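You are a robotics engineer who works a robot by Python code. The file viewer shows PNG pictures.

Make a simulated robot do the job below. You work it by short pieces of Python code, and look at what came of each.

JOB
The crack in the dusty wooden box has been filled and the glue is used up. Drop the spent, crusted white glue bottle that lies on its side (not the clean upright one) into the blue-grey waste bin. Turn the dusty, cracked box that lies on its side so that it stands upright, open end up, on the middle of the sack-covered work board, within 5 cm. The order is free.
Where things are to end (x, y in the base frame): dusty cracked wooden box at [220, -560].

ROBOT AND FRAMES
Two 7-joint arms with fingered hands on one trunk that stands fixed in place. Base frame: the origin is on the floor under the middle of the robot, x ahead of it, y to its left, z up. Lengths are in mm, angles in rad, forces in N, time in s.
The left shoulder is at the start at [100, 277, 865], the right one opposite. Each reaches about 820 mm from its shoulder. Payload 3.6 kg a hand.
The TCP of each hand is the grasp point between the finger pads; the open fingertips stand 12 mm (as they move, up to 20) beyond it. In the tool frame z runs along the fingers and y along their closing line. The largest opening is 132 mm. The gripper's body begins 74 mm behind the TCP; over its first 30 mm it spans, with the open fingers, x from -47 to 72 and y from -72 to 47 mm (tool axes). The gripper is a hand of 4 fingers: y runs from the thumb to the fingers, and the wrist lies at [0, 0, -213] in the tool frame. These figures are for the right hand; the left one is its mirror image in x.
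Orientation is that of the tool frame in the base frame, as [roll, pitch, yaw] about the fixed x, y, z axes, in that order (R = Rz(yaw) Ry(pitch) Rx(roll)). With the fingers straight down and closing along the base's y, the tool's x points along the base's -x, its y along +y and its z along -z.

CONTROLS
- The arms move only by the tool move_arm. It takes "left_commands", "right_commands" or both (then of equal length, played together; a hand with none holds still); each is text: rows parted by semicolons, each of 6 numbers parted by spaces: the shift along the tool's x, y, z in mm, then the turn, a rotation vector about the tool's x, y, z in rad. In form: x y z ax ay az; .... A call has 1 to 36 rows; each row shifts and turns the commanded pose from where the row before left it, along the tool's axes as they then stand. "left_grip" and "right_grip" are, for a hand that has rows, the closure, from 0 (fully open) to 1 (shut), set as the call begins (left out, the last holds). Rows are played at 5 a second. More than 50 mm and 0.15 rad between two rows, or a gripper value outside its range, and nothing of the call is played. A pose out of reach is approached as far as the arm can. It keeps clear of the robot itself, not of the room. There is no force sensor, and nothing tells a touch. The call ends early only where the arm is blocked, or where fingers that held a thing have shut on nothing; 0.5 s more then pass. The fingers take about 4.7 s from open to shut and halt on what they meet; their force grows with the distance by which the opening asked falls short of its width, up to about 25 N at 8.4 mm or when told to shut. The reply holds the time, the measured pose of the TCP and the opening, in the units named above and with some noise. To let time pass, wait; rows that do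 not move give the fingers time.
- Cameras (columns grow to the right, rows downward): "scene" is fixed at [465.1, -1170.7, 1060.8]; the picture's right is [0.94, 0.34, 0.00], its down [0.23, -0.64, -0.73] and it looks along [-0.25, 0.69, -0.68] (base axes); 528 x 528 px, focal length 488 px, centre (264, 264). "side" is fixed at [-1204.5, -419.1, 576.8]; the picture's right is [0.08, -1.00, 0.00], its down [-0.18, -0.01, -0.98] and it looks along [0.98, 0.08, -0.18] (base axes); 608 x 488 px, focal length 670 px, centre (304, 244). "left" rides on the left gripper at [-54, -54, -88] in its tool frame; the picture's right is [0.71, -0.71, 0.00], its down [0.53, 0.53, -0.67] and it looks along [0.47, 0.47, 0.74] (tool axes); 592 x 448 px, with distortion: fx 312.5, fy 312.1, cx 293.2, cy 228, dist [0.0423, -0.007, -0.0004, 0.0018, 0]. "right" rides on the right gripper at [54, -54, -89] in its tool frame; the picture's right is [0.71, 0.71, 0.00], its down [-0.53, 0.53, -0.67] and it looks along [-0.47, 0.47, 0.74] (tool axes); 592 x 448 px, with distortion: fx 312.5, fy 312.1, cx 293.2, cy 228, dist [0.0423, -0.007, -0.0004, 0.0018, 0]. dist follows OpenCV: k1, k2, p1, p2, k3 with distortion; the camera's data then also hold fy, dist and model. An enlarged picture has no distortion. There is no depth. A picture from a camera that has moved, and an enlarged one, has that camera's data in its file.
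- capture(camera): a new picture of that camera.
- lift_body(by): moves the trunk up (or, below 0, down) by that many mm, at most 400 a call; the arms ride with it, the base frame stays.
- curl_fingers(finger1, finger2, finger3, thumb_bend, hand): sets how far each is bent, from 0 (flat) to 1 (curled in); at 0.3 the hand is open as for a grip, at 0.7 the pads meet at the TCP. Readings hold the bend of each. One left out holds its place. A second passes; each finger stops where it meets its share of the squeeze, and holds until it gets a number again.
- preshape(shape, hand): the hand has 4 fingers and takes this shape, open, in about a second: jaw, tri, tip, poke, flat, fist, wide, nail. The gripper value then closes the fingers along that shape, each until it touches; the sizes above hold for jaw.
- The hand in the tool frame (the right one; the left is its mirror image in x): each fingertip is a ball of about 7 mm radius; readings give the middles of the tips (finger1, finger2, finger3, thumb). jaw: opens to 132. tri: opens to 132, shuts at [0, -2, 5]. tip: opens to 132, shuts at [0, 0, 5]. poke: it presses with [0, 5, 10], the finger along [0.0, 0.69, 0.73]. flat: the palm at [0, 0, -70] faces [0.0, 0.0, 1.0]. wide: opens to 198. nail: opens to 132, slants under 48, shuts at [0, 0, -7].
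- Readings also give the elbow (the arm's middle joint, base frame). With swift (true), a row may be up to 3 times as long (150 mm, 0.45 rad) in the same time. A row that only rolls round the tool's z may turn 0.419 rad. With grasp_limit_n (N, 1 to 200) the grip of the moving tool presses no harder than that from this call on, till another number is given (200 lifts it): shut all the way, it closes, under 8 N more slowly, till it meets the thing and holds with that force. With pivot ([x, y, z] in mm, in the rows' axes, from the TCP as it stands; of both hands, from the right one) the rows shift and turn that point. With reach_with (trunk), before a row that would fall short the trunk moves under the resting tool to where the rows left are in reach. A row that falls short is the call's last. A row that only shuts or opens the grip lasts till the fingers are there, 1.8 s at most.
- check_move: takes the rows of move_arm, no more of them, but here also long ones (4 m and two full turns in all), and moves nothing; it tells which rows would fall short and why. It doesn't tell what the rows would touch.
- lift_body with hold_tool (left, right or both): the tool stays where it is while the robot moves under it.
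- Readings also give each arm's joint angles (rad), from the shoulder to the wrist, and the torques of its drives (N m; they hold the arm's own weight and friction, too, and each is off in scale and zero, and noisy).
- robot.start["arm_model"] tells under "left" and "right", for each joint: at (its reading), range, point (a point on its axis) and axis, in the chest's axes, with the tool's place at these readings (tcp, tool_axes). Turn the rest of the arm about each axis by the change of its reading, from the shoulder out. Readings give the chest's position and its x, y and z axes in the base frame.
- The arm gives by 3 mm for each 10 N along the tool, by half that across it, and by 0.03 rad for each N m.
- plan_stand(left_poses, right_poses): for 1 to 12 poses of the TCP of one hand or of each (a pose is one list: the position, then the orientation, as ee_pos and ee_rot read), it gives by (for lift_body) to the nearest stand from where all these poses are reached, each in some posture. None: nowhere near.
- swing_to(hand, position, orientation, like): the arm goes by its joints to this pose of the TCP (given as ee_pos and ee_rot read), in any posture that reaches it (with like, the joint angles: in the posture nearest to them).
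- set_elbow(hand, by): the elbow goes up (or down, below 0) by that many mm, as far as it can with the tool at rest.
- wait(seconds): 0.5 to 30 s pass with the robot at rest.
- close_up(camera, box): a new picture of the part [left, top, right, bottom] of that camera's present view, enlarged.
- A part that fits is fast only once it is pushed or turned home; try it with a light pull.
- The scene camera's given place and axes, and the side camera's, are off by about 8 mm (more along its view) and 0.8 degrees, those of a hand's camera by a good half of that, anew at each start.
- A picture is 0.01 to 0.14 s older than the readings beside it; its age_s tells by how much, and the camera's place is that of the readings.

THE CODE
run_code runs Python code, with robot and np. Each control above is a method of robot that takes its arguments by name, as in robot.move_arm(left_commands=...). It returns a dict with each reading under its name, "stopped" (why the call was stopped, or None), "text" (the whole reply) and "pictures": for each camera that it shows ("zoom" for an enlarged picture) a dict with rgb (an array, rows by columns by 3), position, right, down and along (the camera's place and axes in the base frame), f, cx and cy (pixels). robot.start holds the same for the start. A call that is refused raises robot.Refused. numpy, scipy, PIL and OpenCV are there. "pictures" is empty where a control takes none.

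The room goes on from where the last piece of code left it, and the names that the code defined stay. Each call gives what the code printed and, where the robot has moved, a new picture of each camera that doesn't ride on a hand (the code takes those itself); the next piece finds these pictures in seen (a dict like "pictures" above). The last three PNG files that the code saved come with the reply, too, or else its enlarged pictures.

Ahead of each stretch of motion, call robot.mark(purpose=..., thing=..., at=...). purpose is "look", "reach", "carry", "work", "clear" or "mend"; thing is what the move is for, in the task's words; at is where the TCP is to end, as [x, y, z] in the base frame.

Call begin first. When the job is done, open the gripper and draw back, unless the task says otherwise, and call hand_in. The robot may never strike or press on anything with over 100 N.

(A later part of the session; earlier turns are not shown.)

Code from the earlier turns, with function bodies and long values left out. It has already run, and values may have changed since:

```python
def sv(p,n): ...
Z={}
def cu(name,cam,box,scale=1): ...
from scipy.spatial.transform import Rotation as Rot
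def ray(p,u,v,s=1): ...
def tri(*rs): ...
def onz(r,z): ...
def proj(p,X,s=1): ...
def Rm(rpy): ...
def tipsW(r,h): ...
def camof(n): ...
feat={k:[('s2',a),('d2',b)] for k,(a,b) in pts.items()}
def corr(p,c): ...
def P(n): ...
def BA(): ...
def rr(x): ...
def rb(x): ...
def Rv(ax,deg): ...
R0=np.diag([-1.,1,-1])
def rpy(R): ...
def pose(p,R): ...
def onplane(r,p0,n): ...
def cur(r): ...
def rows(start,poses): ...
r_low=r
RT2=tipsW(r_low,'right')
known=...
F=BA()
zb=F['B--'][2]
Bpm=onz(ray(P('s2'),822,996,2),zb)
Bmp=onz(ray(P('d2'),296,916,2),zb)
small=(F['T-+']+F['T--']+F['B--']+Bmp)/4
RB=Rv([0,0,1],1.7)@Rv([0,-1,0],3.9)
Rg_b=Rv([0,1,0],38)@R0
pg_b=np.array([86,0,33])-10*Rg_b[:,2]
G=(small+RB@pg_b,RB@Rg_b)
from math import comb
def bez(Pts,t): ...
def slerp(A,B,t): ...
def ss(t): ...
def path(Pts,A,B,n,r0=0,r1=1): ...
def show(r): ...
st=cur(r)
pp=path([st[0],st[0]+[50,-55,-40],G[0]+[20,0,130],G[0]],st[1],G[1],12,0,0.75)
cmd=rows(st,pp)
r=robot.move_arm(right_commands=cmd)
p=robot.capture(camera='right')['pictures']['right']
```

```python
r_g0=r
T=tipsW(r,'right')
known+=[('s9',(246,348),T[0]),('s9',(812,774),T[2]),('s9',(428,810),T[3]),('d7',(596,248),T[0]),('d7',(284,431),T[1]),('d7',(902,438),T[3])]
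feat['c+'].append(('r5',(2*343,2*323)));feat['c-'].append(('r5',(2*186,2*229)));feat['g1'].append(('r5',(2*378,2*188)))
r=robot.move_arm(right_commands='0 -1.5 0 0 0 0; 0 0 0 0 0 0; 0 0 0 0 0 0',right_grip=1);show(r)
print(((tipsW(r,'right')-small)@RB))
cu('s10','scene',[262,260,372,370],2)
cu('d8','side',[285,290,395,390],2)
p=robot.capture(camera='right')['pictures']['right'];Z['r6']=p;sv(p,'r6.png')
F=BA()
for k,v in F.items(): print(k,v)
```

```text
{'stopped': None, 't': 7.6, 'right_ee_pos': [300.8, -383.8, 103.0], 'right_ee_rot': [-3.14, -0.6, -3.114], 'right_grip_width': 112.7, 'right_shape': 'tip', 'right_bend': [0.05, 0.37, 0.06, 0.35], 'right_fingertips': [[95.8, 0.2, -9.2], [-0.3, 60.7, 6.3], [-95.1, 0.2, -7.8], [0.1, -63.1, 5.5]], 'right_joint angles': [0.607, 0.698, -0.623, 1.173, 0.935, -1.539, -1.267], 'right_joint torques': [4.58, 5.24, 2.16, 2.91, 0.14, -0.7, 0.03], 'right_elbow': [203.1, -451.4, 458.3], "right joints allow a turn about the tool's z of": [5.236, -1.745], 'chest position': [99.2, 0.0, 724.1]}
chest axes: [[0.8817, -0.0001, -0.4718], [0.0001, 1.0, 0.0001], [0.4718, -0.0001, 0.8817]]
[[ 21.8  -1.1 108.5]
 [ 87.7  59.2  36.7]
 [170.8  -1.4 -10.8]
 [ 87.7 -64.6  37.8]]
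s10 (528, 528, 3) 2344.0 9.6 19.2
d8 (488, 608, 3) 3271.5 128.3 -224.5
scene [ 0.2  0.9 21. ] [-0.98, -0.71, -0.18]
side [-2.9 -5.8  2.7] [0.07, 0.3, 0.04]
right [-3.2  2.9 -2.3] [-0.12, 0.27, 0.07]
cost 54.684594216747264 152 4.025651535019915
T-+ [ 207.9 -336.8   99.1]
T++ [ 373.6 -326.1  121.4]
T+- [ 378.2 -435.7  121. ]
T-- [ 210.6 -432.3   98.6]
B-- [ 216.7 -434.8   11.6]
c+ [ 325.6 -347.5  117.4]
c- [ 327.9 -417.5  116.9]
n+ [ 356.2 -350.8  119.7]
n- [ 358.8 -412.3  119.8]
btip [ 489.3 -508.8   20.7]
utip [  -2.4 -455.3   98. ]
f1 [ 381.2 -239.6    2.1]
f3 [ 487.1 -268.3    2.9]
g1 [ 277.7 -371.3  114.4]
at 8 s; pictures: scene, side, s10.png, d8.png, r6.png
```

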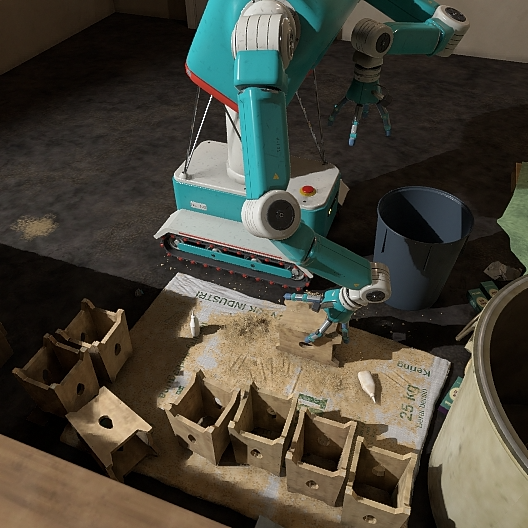

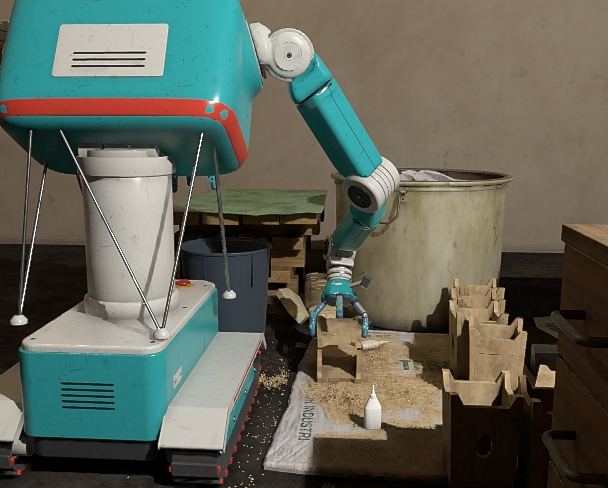

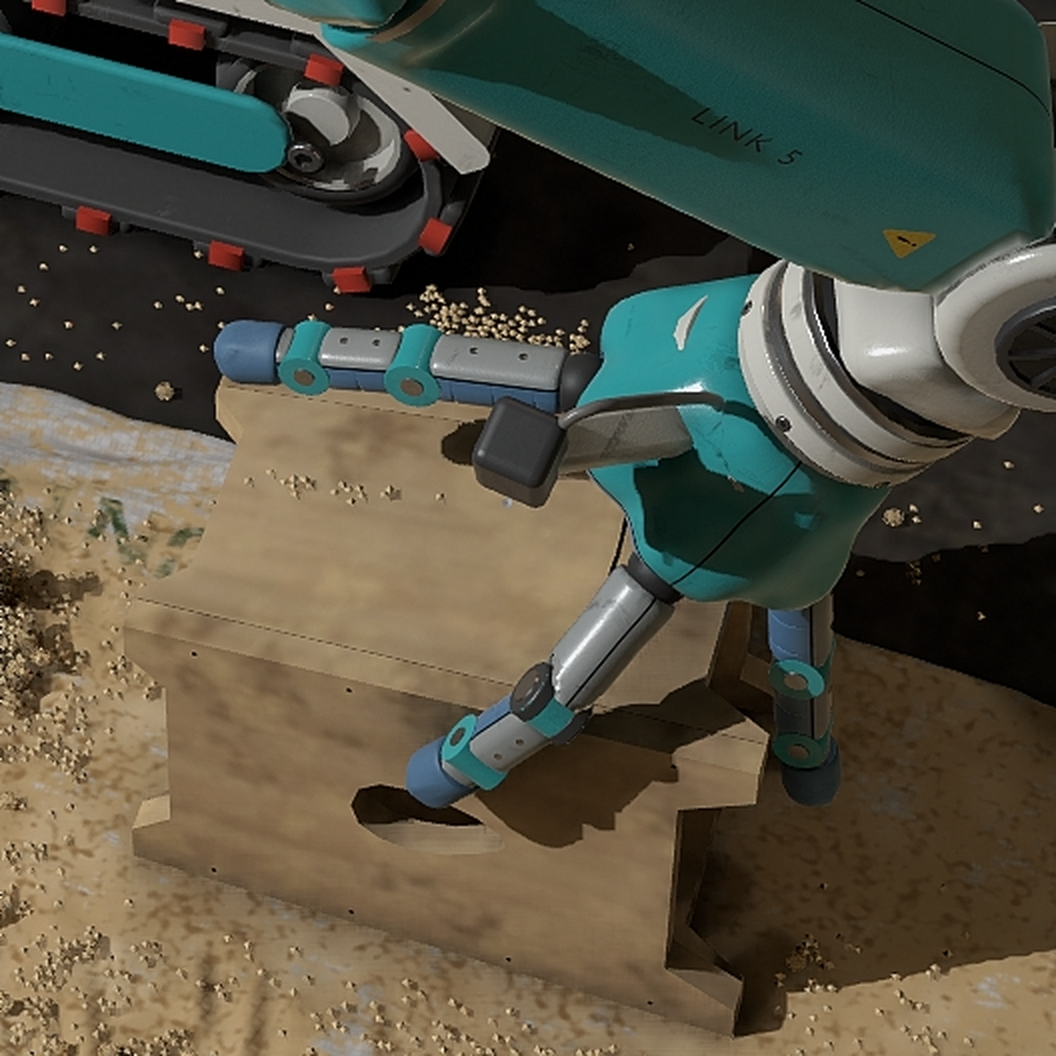

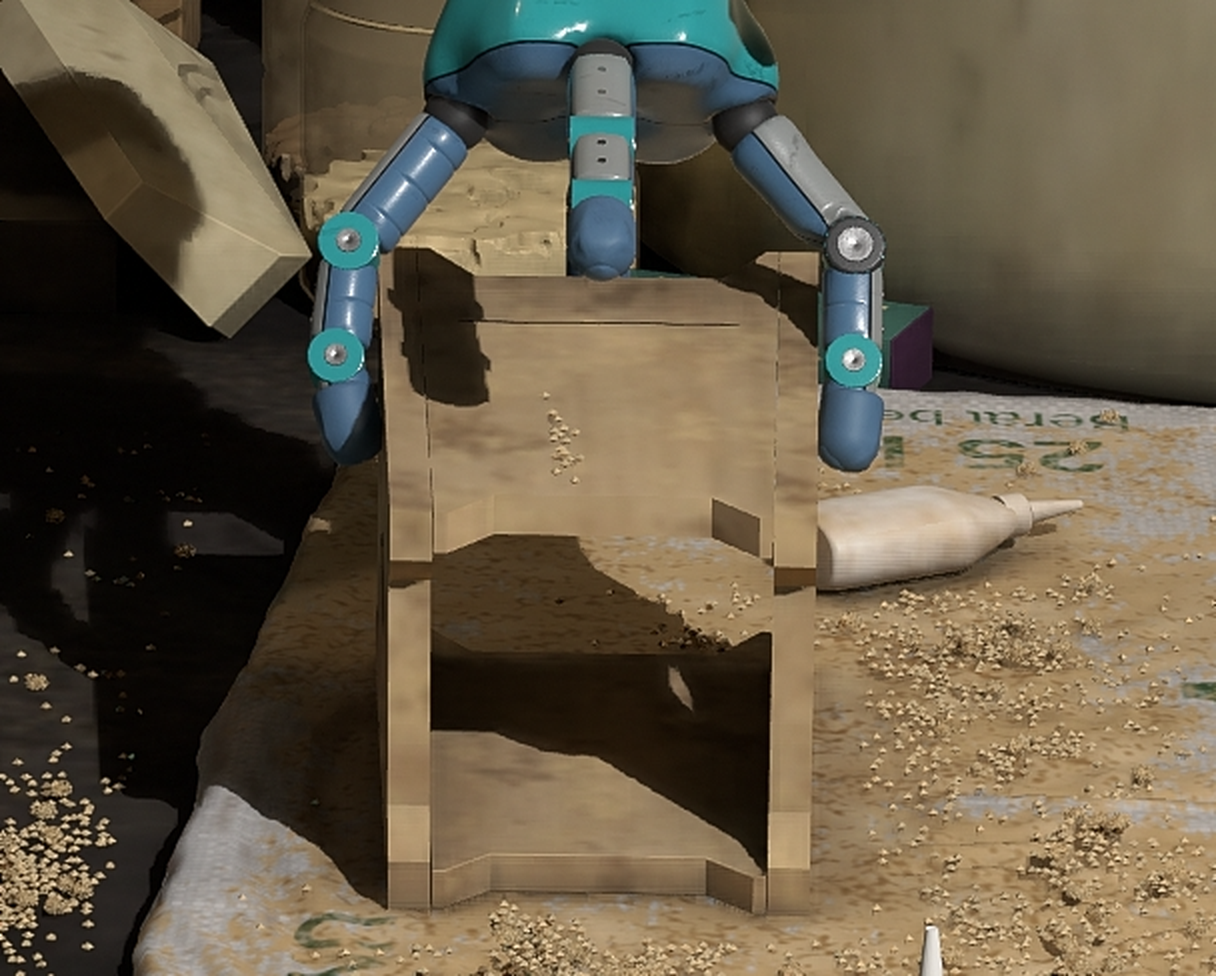

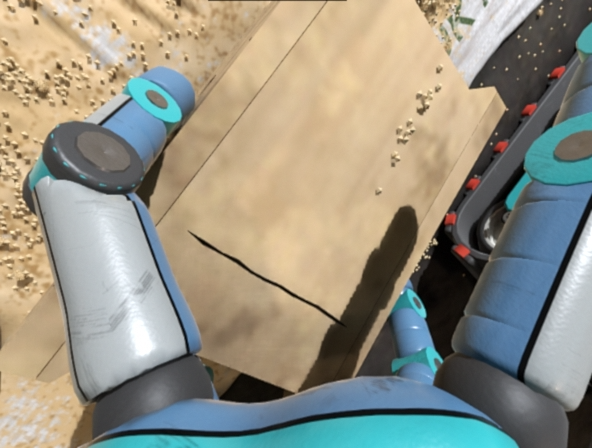

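```python
c=robot.capture(camera='right');print(c.keys());print(c['text'])
p=c['pictures']['right'];Z['r7']=p;sv(p,'r7.png')
cu('d9','side',[285,290,395,390],2)
print(robot.check_move(right_commands='0 0 0 0 0 0')['text'])
```

```text
dict_keys(['stopped', 'text', 'taken', 'pictures'])
taken
d9 (488, 608, 3) 3271.5 128.3 -224.5
every row is in reach
right fingertips at the last pose, as now bent (base frame): [[227.0, -386.0, 164.0], [297.0, -327.0, 97.0], [385.0, -381.0, 56.0], [300.0, -441.0, 97.0]]
at 8 s; pictures: scene, side, r7.png, d9.png
```

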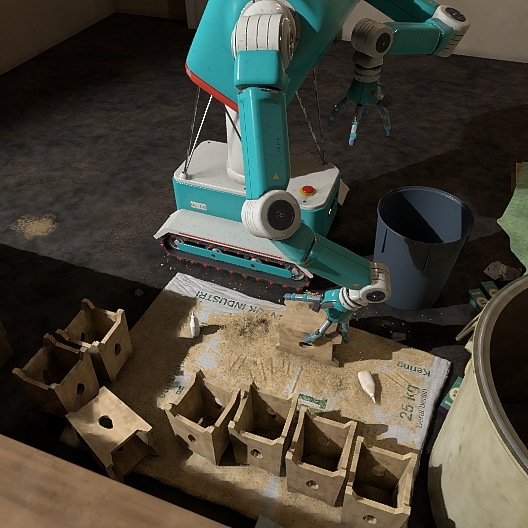

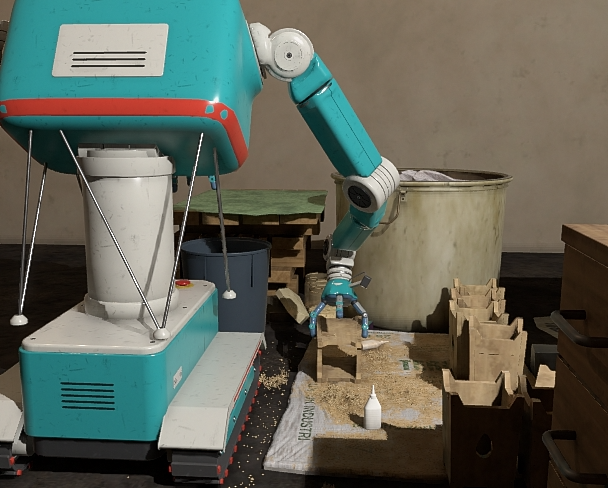

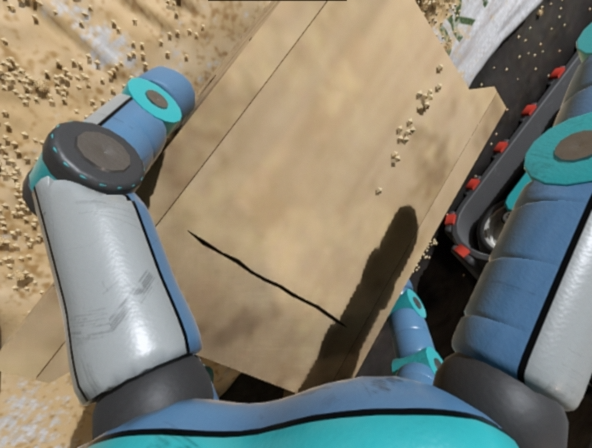

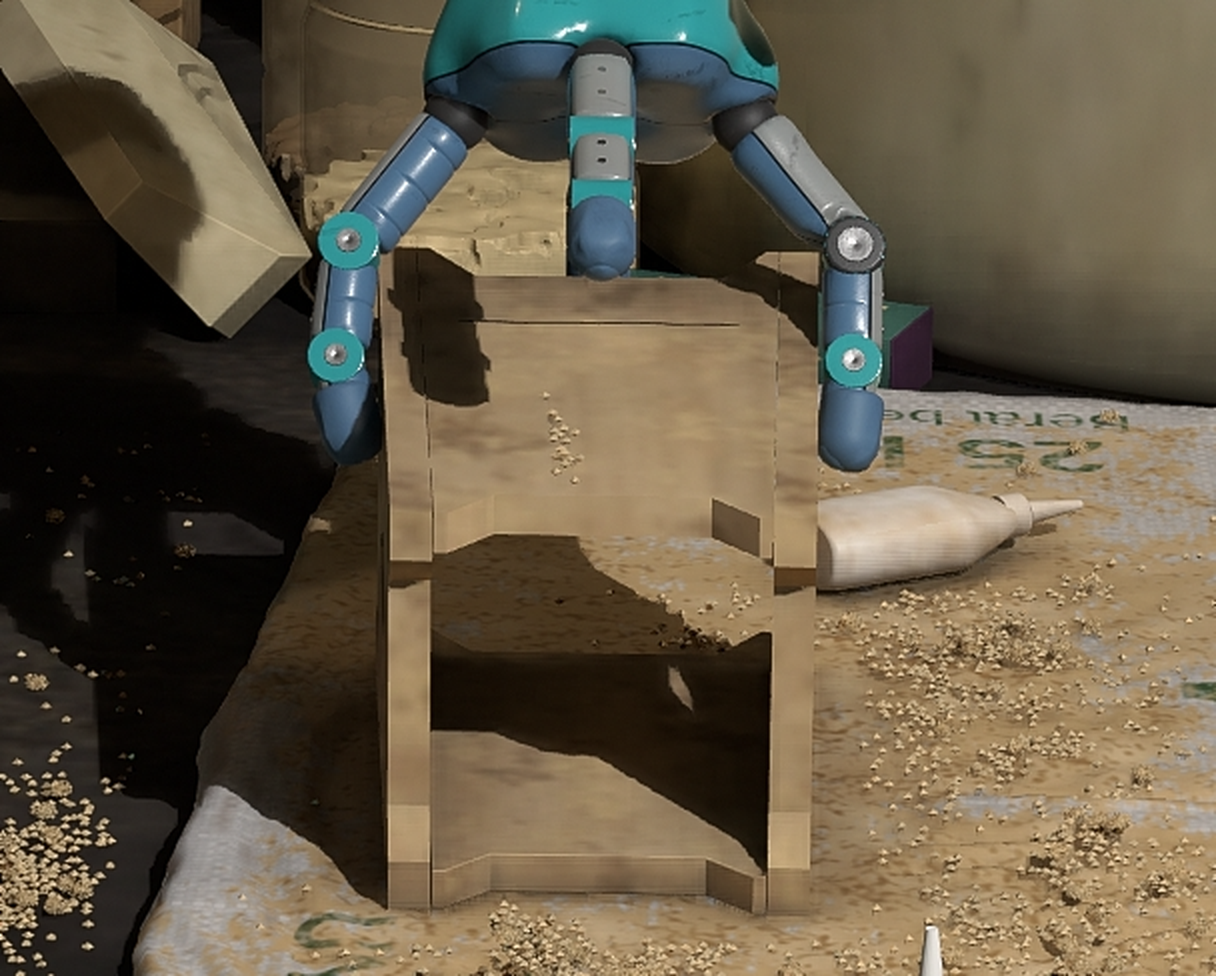

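```python
r=robot.wait(seconds=0.5);show(r)
print(((tipsW(r,'right')-small)@RB))
r=robot.curl_fingers(finger1=0.56,hand='right');show(r)
print(((tipsW(r,'right')-small)@RB))
cu('s11','scene',[262,260,372,370],2)
cu('d10','side',[285,290,395,390],2)
p=robot.capture(camera='right')['pictures']['right'];Z['r8']=p;sv(p,'r8.png')
```

```text
{'stopped': None, 't': 8.5, 'right_ee_pos': [300.7, -383.9, 102.8], 'right_ee_rot': [-3.14, -0.6, -3.114], 'right_grip_width': 98.2, 'right_shape': 'tip', 'right_bend': [0.1, 0.41, 0.11, 0.4], 'right_fingertips': [[92.0, 0.2, -6.1], [-0.5, 55.0, 4.4], [-90.3, -0.2, -4.3], [0.1, -56.6, 5.1]], 'right_joint angles': [0.607, 0.698, -0.623, 1.173, 0.935, -1.539, -1.269], 'right_joint torques': [4.93, 4.97, 2.52, 2.93, 0.17, -0.67, 0.0], 'right_elbow': [203.1, -451.4, 458.3], 'chest position': [99.2, -0.1, 724.1]}
chest axes: [[0.8817, 0.0, -0.4718], [0.0001, 1.0, 0.0001], [0.4718, -0.0001, 0.8817]]
[[ 22.7  -1.2 103.6]
 [ 88.9  53.4  37.9]
 [164.7  -1.9 -10.8]
 [ 87.9 -58.2  37.9]]
{'stopped': None, 't': 9.7, 'right_ee_pos': [300.8, -383.7, 102.7], 'right_ee_rot': [3.141, -0.598, -3.113], 'right_grip_width': 60.1, 'right_shape': 'fingers', 'right_bend': [0.42, 0.41, 0.16, 0.39], 'right_fingertips': [[51.5, -0.4, 10.8], [-0.5, 55.0, 4.4], [-85.4, -0.9, -0.8], [-0.7, -55.2, 4.5]], 'right_joint angles': [0.607, 0.698, -0.623, 1.173, 0.935, -1.539, -1.269], 'right_joint torques': [5.16, 4.77, 2.34, 3.03, 0.14, -0.88, 0.06], 'right_elbow': [208.8, -449.6, 462.1], 'chest position': [99.2, -0.1, 724.1]}
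chest axes: [[0.8817, 0.0, -0.4718], [0.0, 1.0, 0.0001], [0.4718, -0.0001, 0.8817]]
[[ 44.1  -1.7  65. ]
 [ 89.   53.6  37.9]
 [158.9  -2.3 -10.5]
 [ 89.  -56.6  37.7]]
s11 (528, 528, 3) 2344.0 9.6 19.2
d10 (488, 608, 3) 3271.5 128.3 -224.5
at 10 s; pictures: scene, side, s11.png, d10.png, r8.png
```

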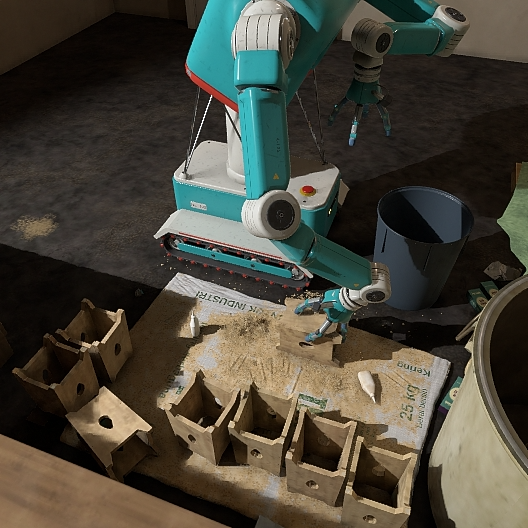

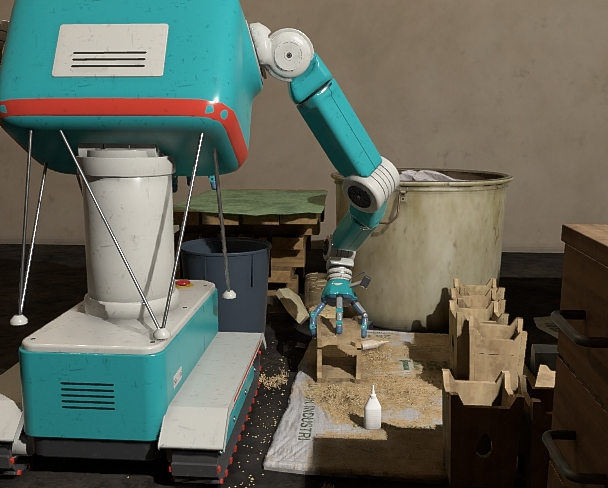

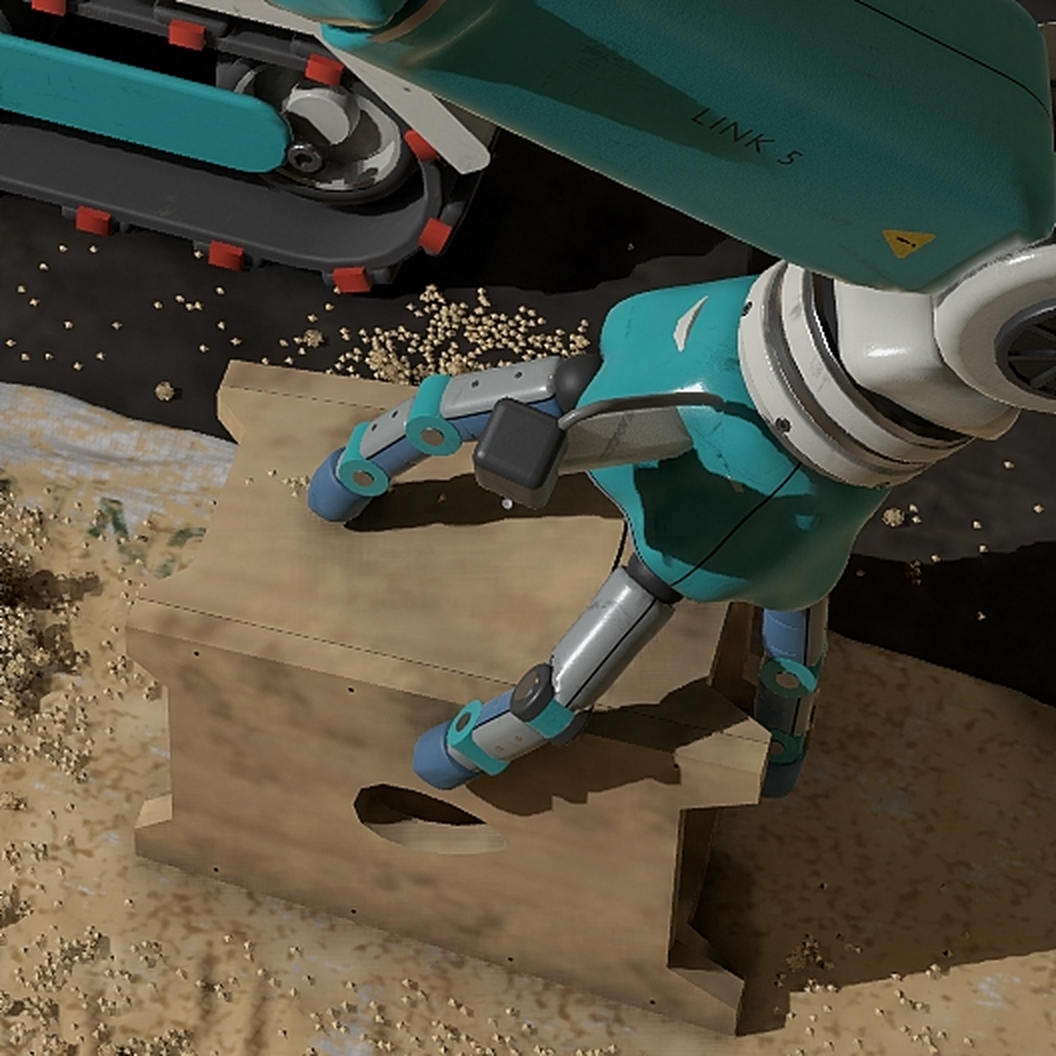

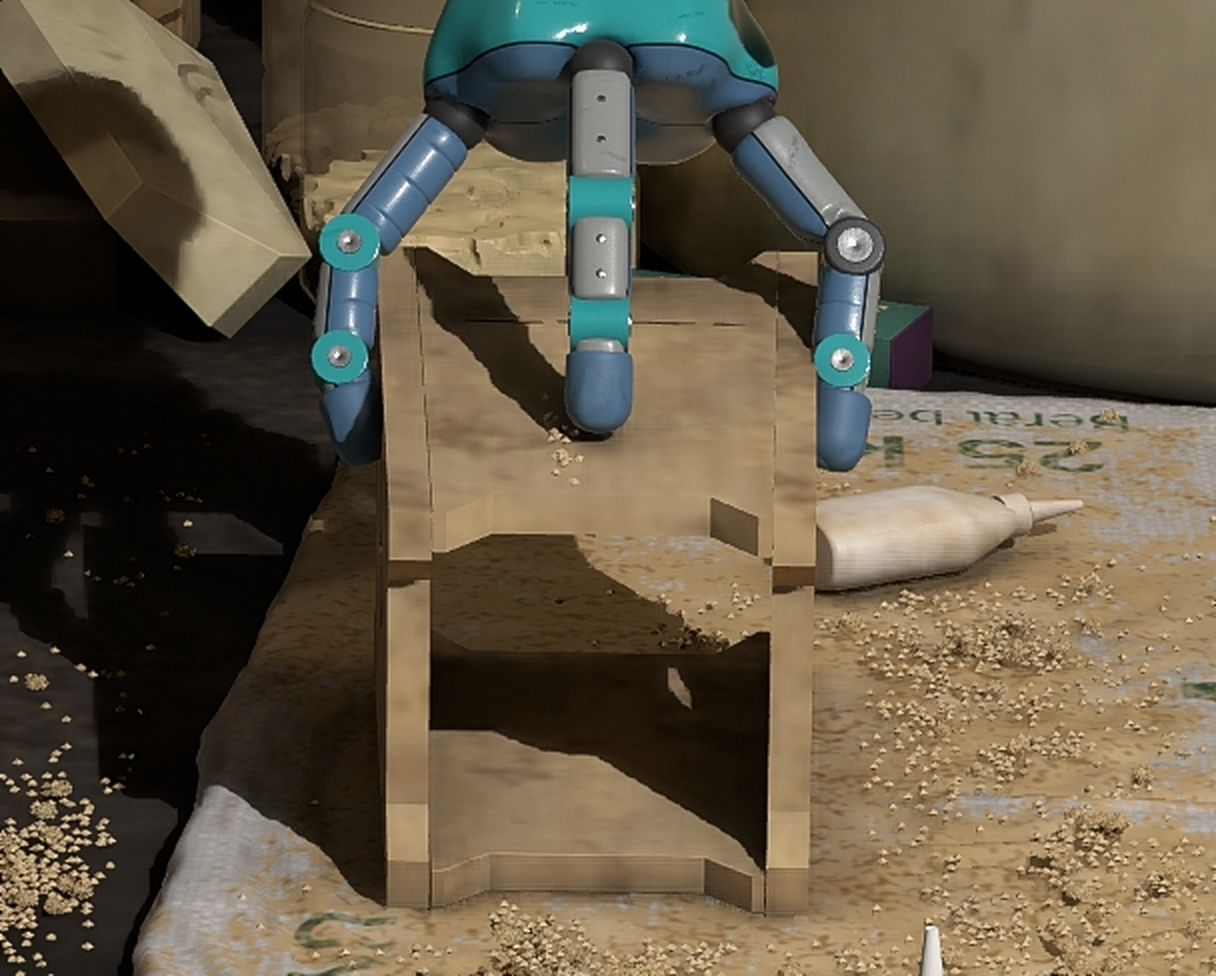

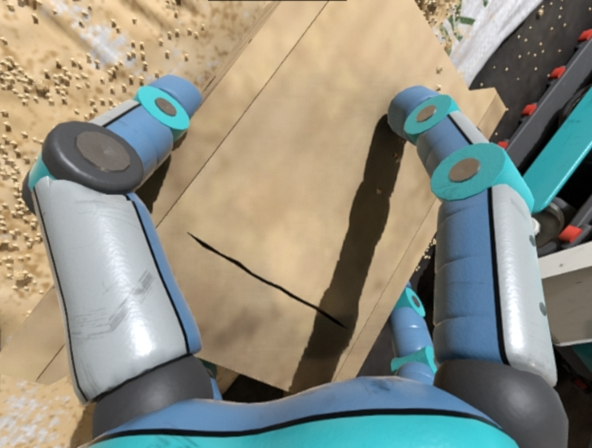

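```python
import time
time.sleep(1)
print(robot.check_move(right_commands='0 0 0 0 0 0')['text'])
cu('s11','scene',[262,260,372,370],2)
cu('d10','side',[285,290,395,390],2)
p=robot.capture(camera='right')['pictures']['right'];Z['r8']=p;sv(p,'r8.png')
```

```text
every row is in reach
right fingertips at the last pose, as now bent (base frame): [[256.0, -385.0, 120.0], [297.0, -329.0, 98.0], [373.0, -381.0, 55.0], [300.0, -438.0, 98.0]]
s11 (528, 528, 3) 2344.0 9.6 19.2
d10 (488, 608, 3) 3271.5 128.3 -224.5
at 10 s; pictures: scene, side, s11.png, d10.png, r8.png
```

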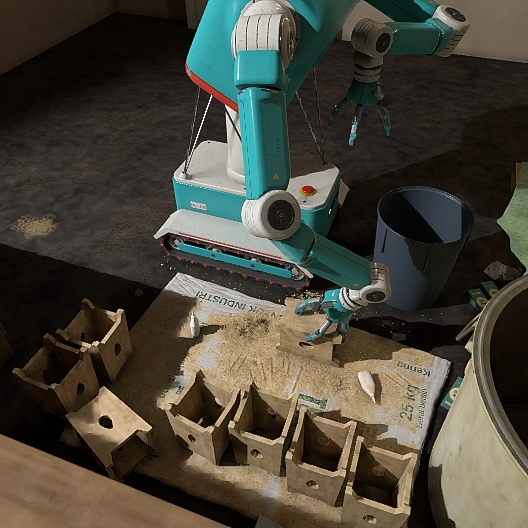

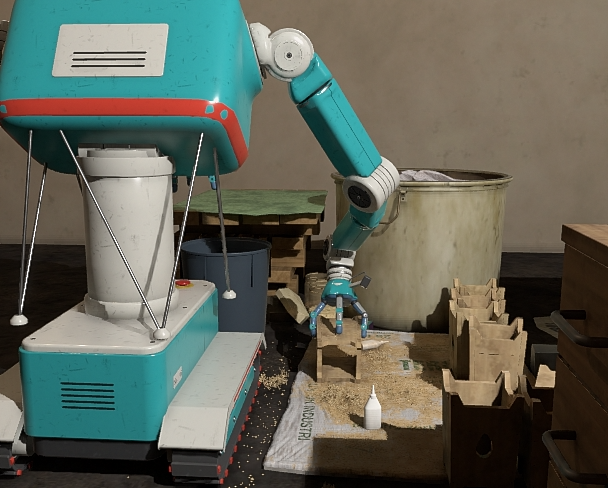

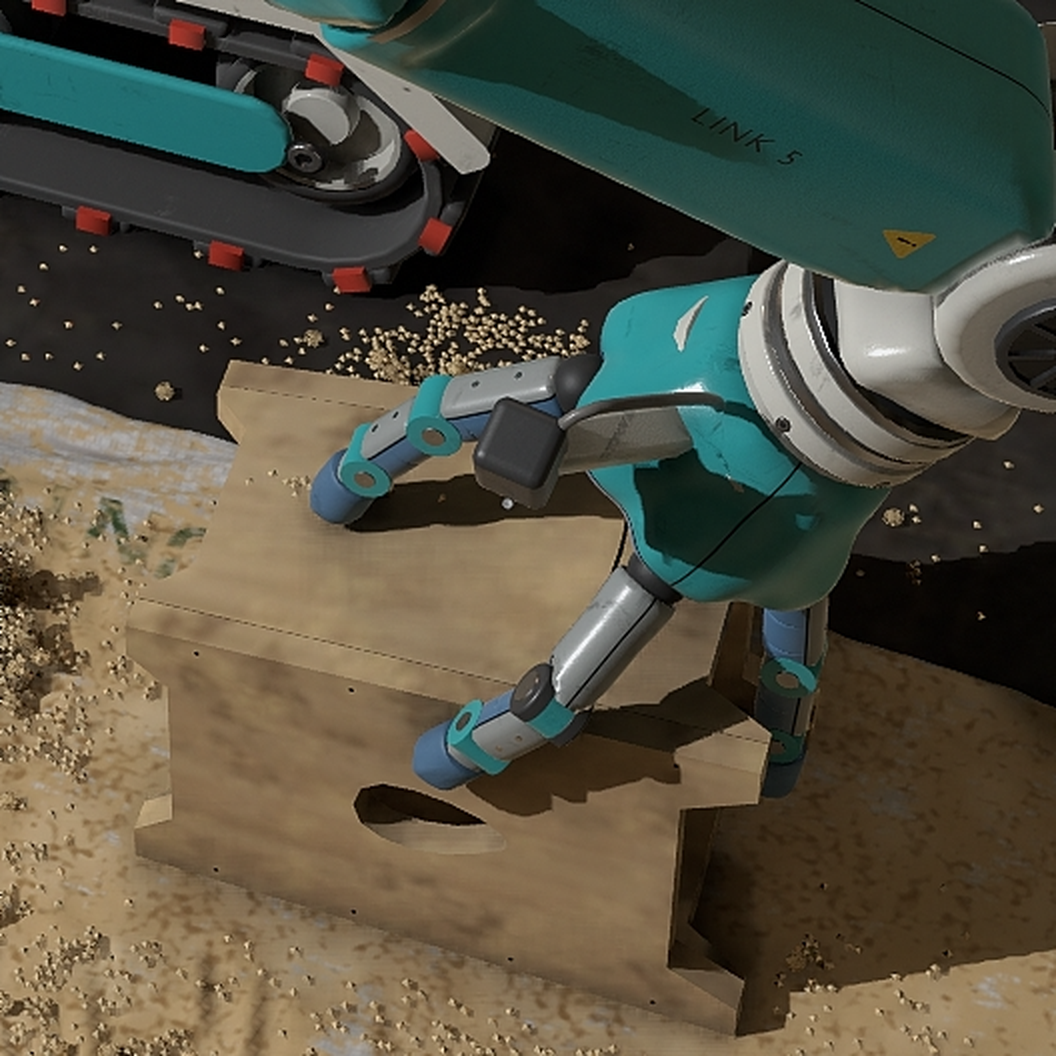

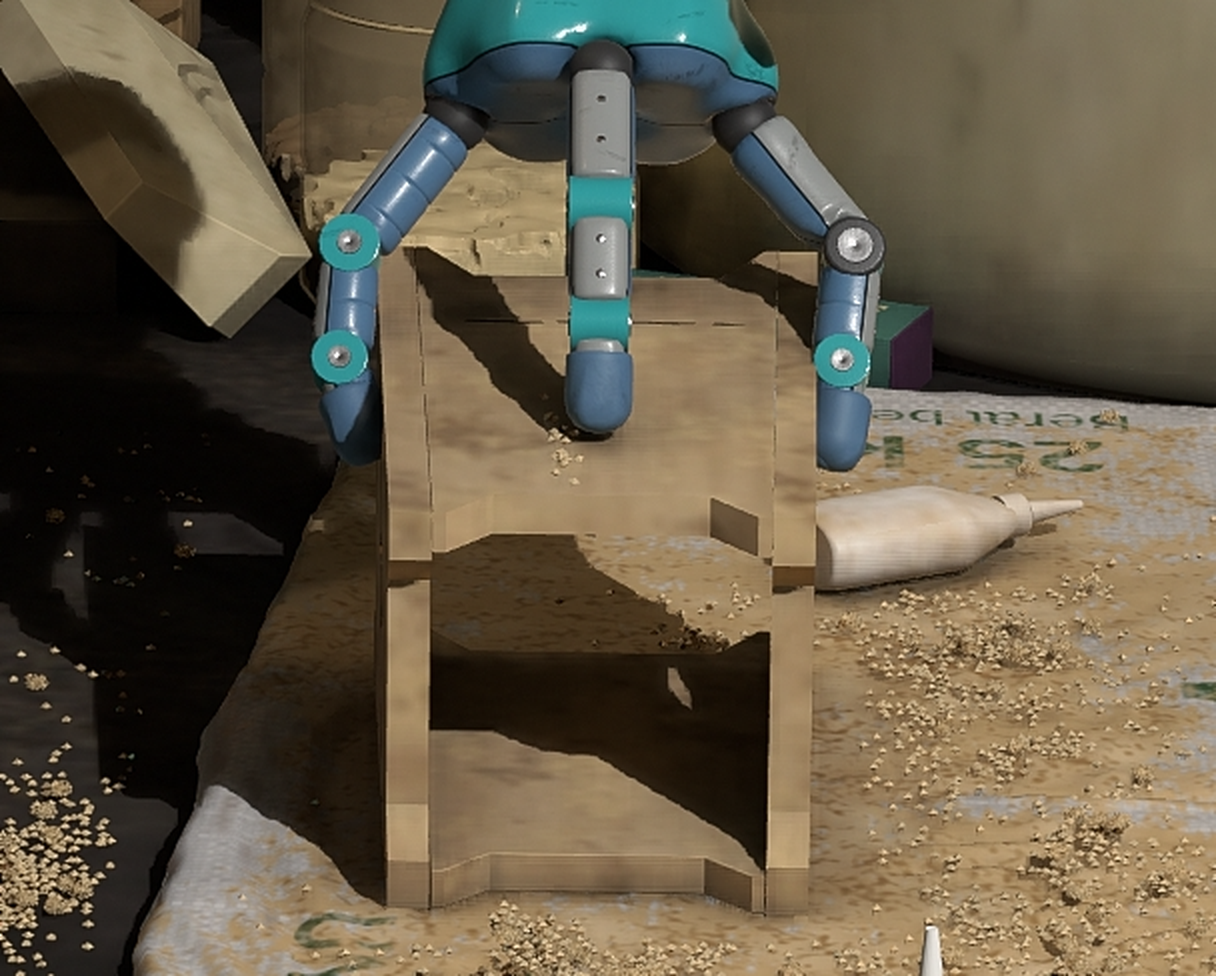

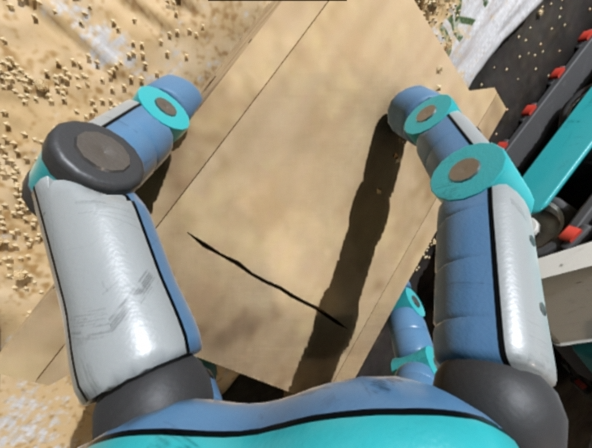

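```python
r_g=r
st=cur(r)
small_g=small+np.array([0.3,-0.6,0.2])
# box pose in the tool frame at the grasp
Rb_t=st[1].T@RB;pb_t=st[1].T@(small_g-st[0])
zb=11
RF=Rv([0,-1,0],90)
Rf=RF@Rb_t.T;pf=np.array([220,-558,zb])-Rf@pb_t;print(pf)
robot.mark(purpose='carry',thing='dusty cracked wooden box',at=pf.round().tolist())
R1=slerp(st[1],Rf,0.25);p1=st[0]+[-18,-14,62]
pp=path([st[0],st[0]+[0,0,40],p1],st[1],R1,8,0.3,1)
r=robot.move_arm(right_commands=rows(st,pp));show(r)
cu('s12','scene',[245,245,375,375],2)
cu('d11','side',[280,265,410,390],2)
p=robot.capture(camera='right')['pictures']['right'];Z['r9']=p;sv(p,'r9.png')
```

```text
[ 178.5 -558.8  102. ]
{'stopped': None, 't': 12.0, 'right_ee_pos': [282.4, -397.5, 163.9], 'right_ee_rot': [-3.137, -0.222, -3.12], 'right_grip_width': 58.4, 'right_shape': 'fingers', 'right_bend': [0.44, 0.41, 0.16, 0.4], 'right_fingertips': [[47.9, 0.4, 10.6], [-0.5, 55.0, 4.4], [-85.4, -0.9, -0.8], [-0.7, -55.2, 4.5]], 'right_joint angles': [0.23, 0.935, -0.447, 1.822, 0.791, -1.346, -1.04], 'right_joint torques': [0.83, 5.83, 3.18, 4.08, 0.21, -0.33, 0.0], 'right_elbow': [109.1, -523.0, 512.0], "right joints allow a turn about the tool's z of": [4.538, -2.269], 'chest position': [98.9, -0.9, 724.1]}
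chest axes: [[0.8811, 0.0001, -0.473], [0.0, 1.0, 0.0001], [0.473, -0.0001, 0.8811]]
s12 (528, 528, 3) 1983.4 77.2 77.2
d11 (488, 608, 3) 2617.2 143.9 -82.0
at 13 s; pictures: scene, side, s12.png, d11.png, r9.png
```

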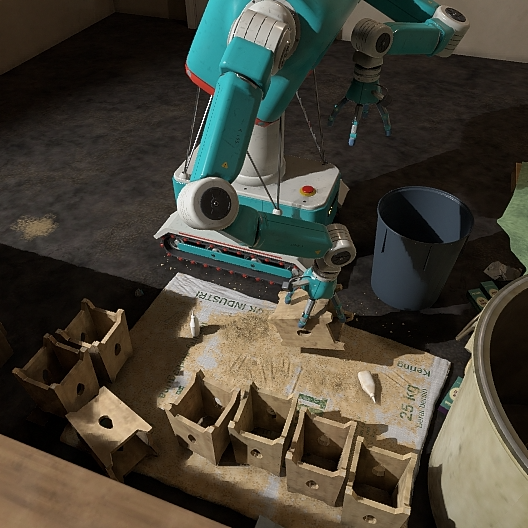

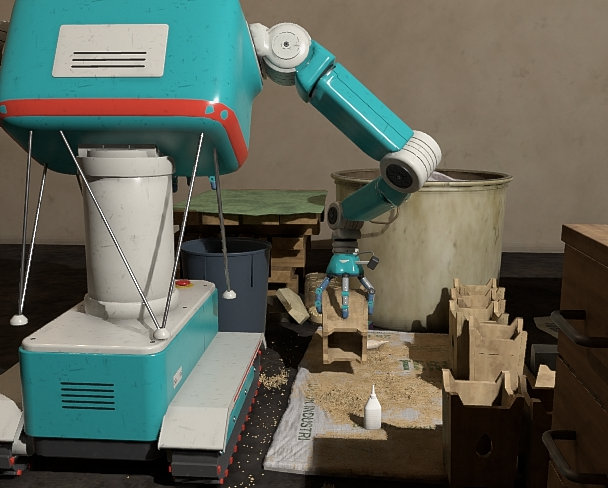

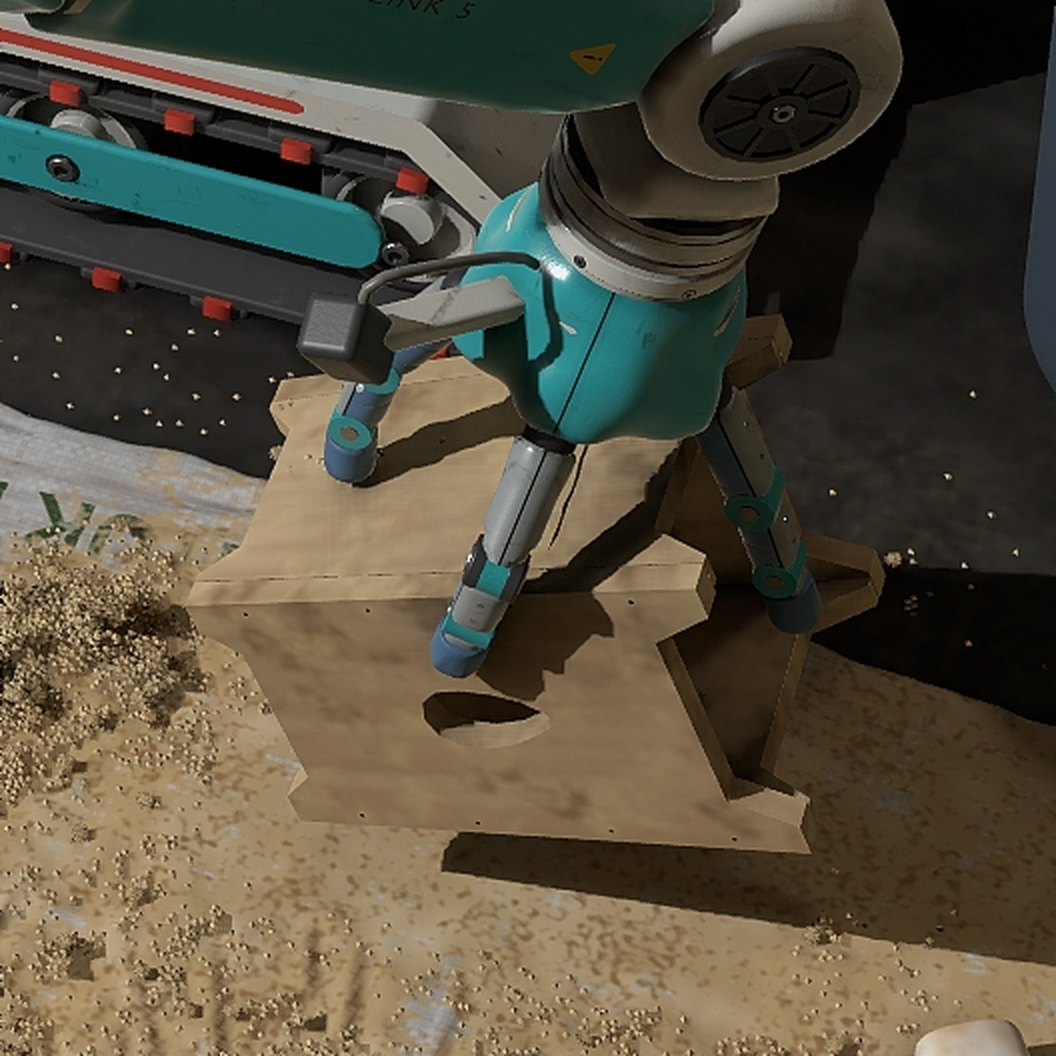

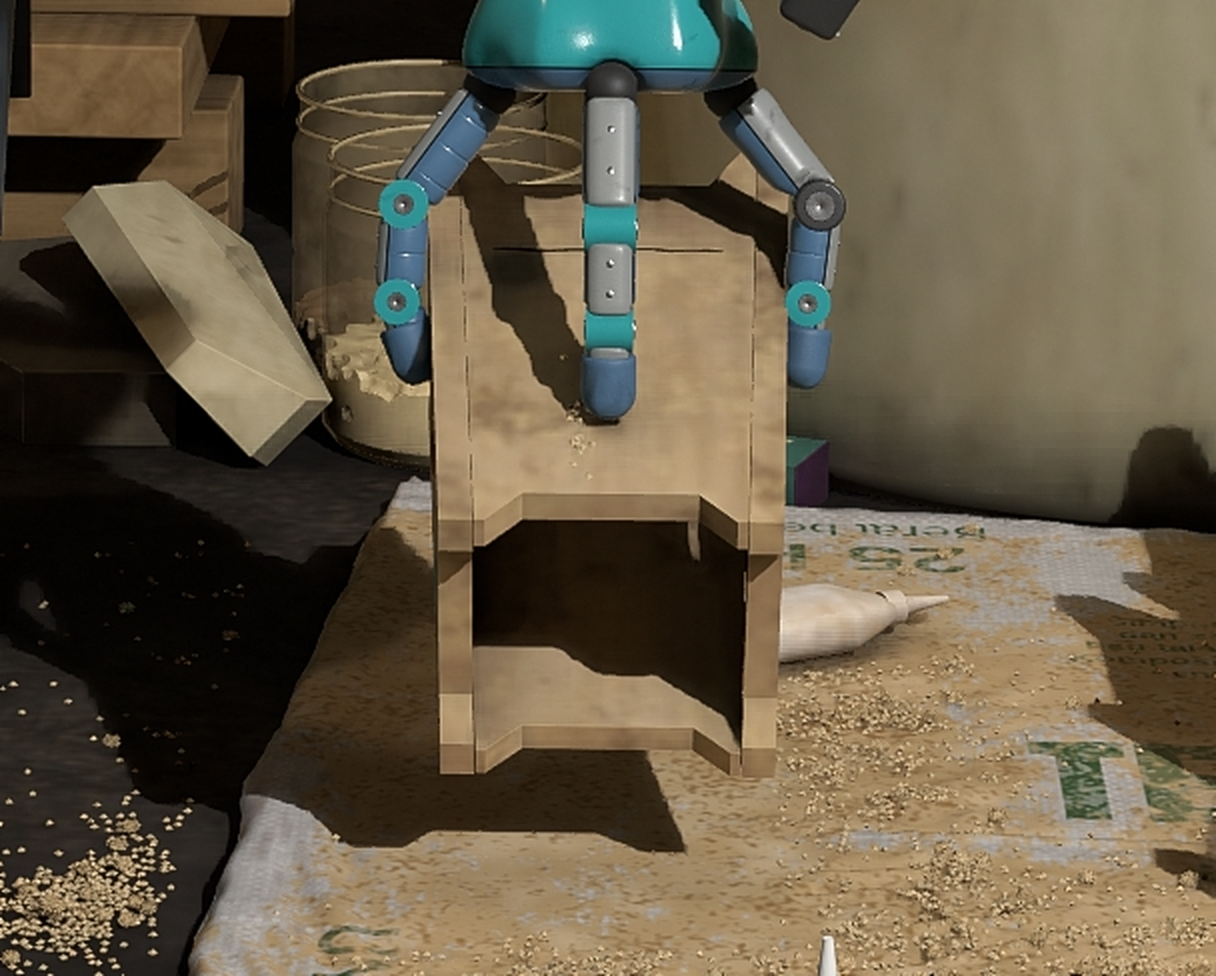

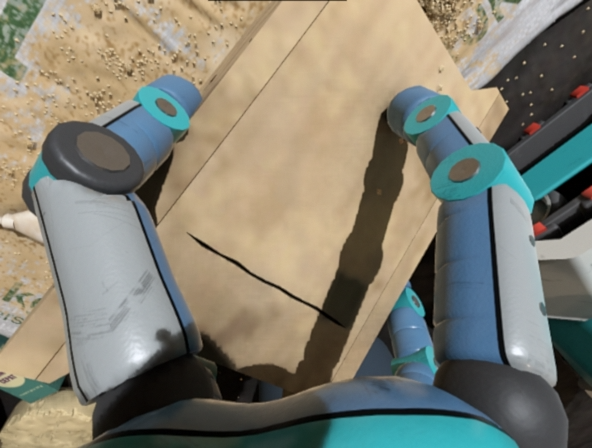

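```python
st=cur(r)
ph=pf+[0,3,26]
pp=path([st[0],st[0]+[-30,-30,18],ph+[5,15,45],ph],st[1],Rf,16,0,0.9)
BC=np.array([[s,a*w,b*h] for s,w,h in((0,48,43.5),(168,55,55)) for a in(1,-1) for b in(1,-1)])
def boxW(q,Q): return q+(pb_t+BC@Rb_t.T)@Q.T
print([ (round(boxW(*a)[:,2].min()),round(boxW(*a)[:,1].min())) for a in pp])
cmd=rows(st,pp);c=robot.check_move(right_commands=cmd)['text'];print(c)
if c.startswith('every'):
    r=robot.move_arm(right_commands=cmd);show(r)
    cu('s13','scene',[180,290,320,430],2)
    cu('d12','side',[345,260,485,400],2)
    p=robot.capture(camera='right')['pictures']['right'];Z['r10']=p;sv(p,'r10.png')
```

```text
[(48, -452), (48, -456), (48, -464), (48, -474), (48, -487), (48, -501), (49, -517), (50, -533), (52, -549), (53, -564), (54, -579), (53, -591), (50, -600), (45, -606), (39, -609), (37, -610)]
every row is in reach
right fingertips at the last pose, as now bent (base frame): [[159.0, -556.0, 84.0], [184.0, -501.0, 125.0], [232.0, -556.0, 197.0], [184.0, -611.0, 125.0]]
{'stopped': None, 't': 16.4, 'right_ee_pos': [178.9, -554.7, 128.9], 'right_ee_rot': [-3.14, 0.904, 3.14], 'right_grip_width': 58.6, 'right_shape': 'fingers', 'right_bend': [0.44, 0.41, 0.16, 0.4], 'right_fingertips': [[47.9, 0.4, 10.6], [-0.5, 55.0, 4.4], [-85.4, -0.9, -0.8], [-0.7, -55.2, 4.5]], 'right_joint angles': [-0.304, 0.627, -0.082, 1.114, 0.136, 0.606, -1.075], 'right_joint torques': [-8.44, 4.99, 2.28, 1.76, 0.22, 0.84, 0.01], 'right_elbow': [-61.2, -461.3, 524.2], "right joints allow a turn about the tool's z of": [4.538, -2.443], 'chest position': [98.7, -1.0, 724.1]}
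chest axes: [[0.8812, 0.0002, -0.4728], [-0.0001, 1.0, 0.0003], [0.4728, -0.0002, 0.8812]]
s13 (528, 528, 3) 1841.7 316.8 -98.1
d12 (488, 608, 3) 2336.8 -82.9 -55.8
at 17 s; pictures: scene, side, s13.png, d12.png, r10.png
```

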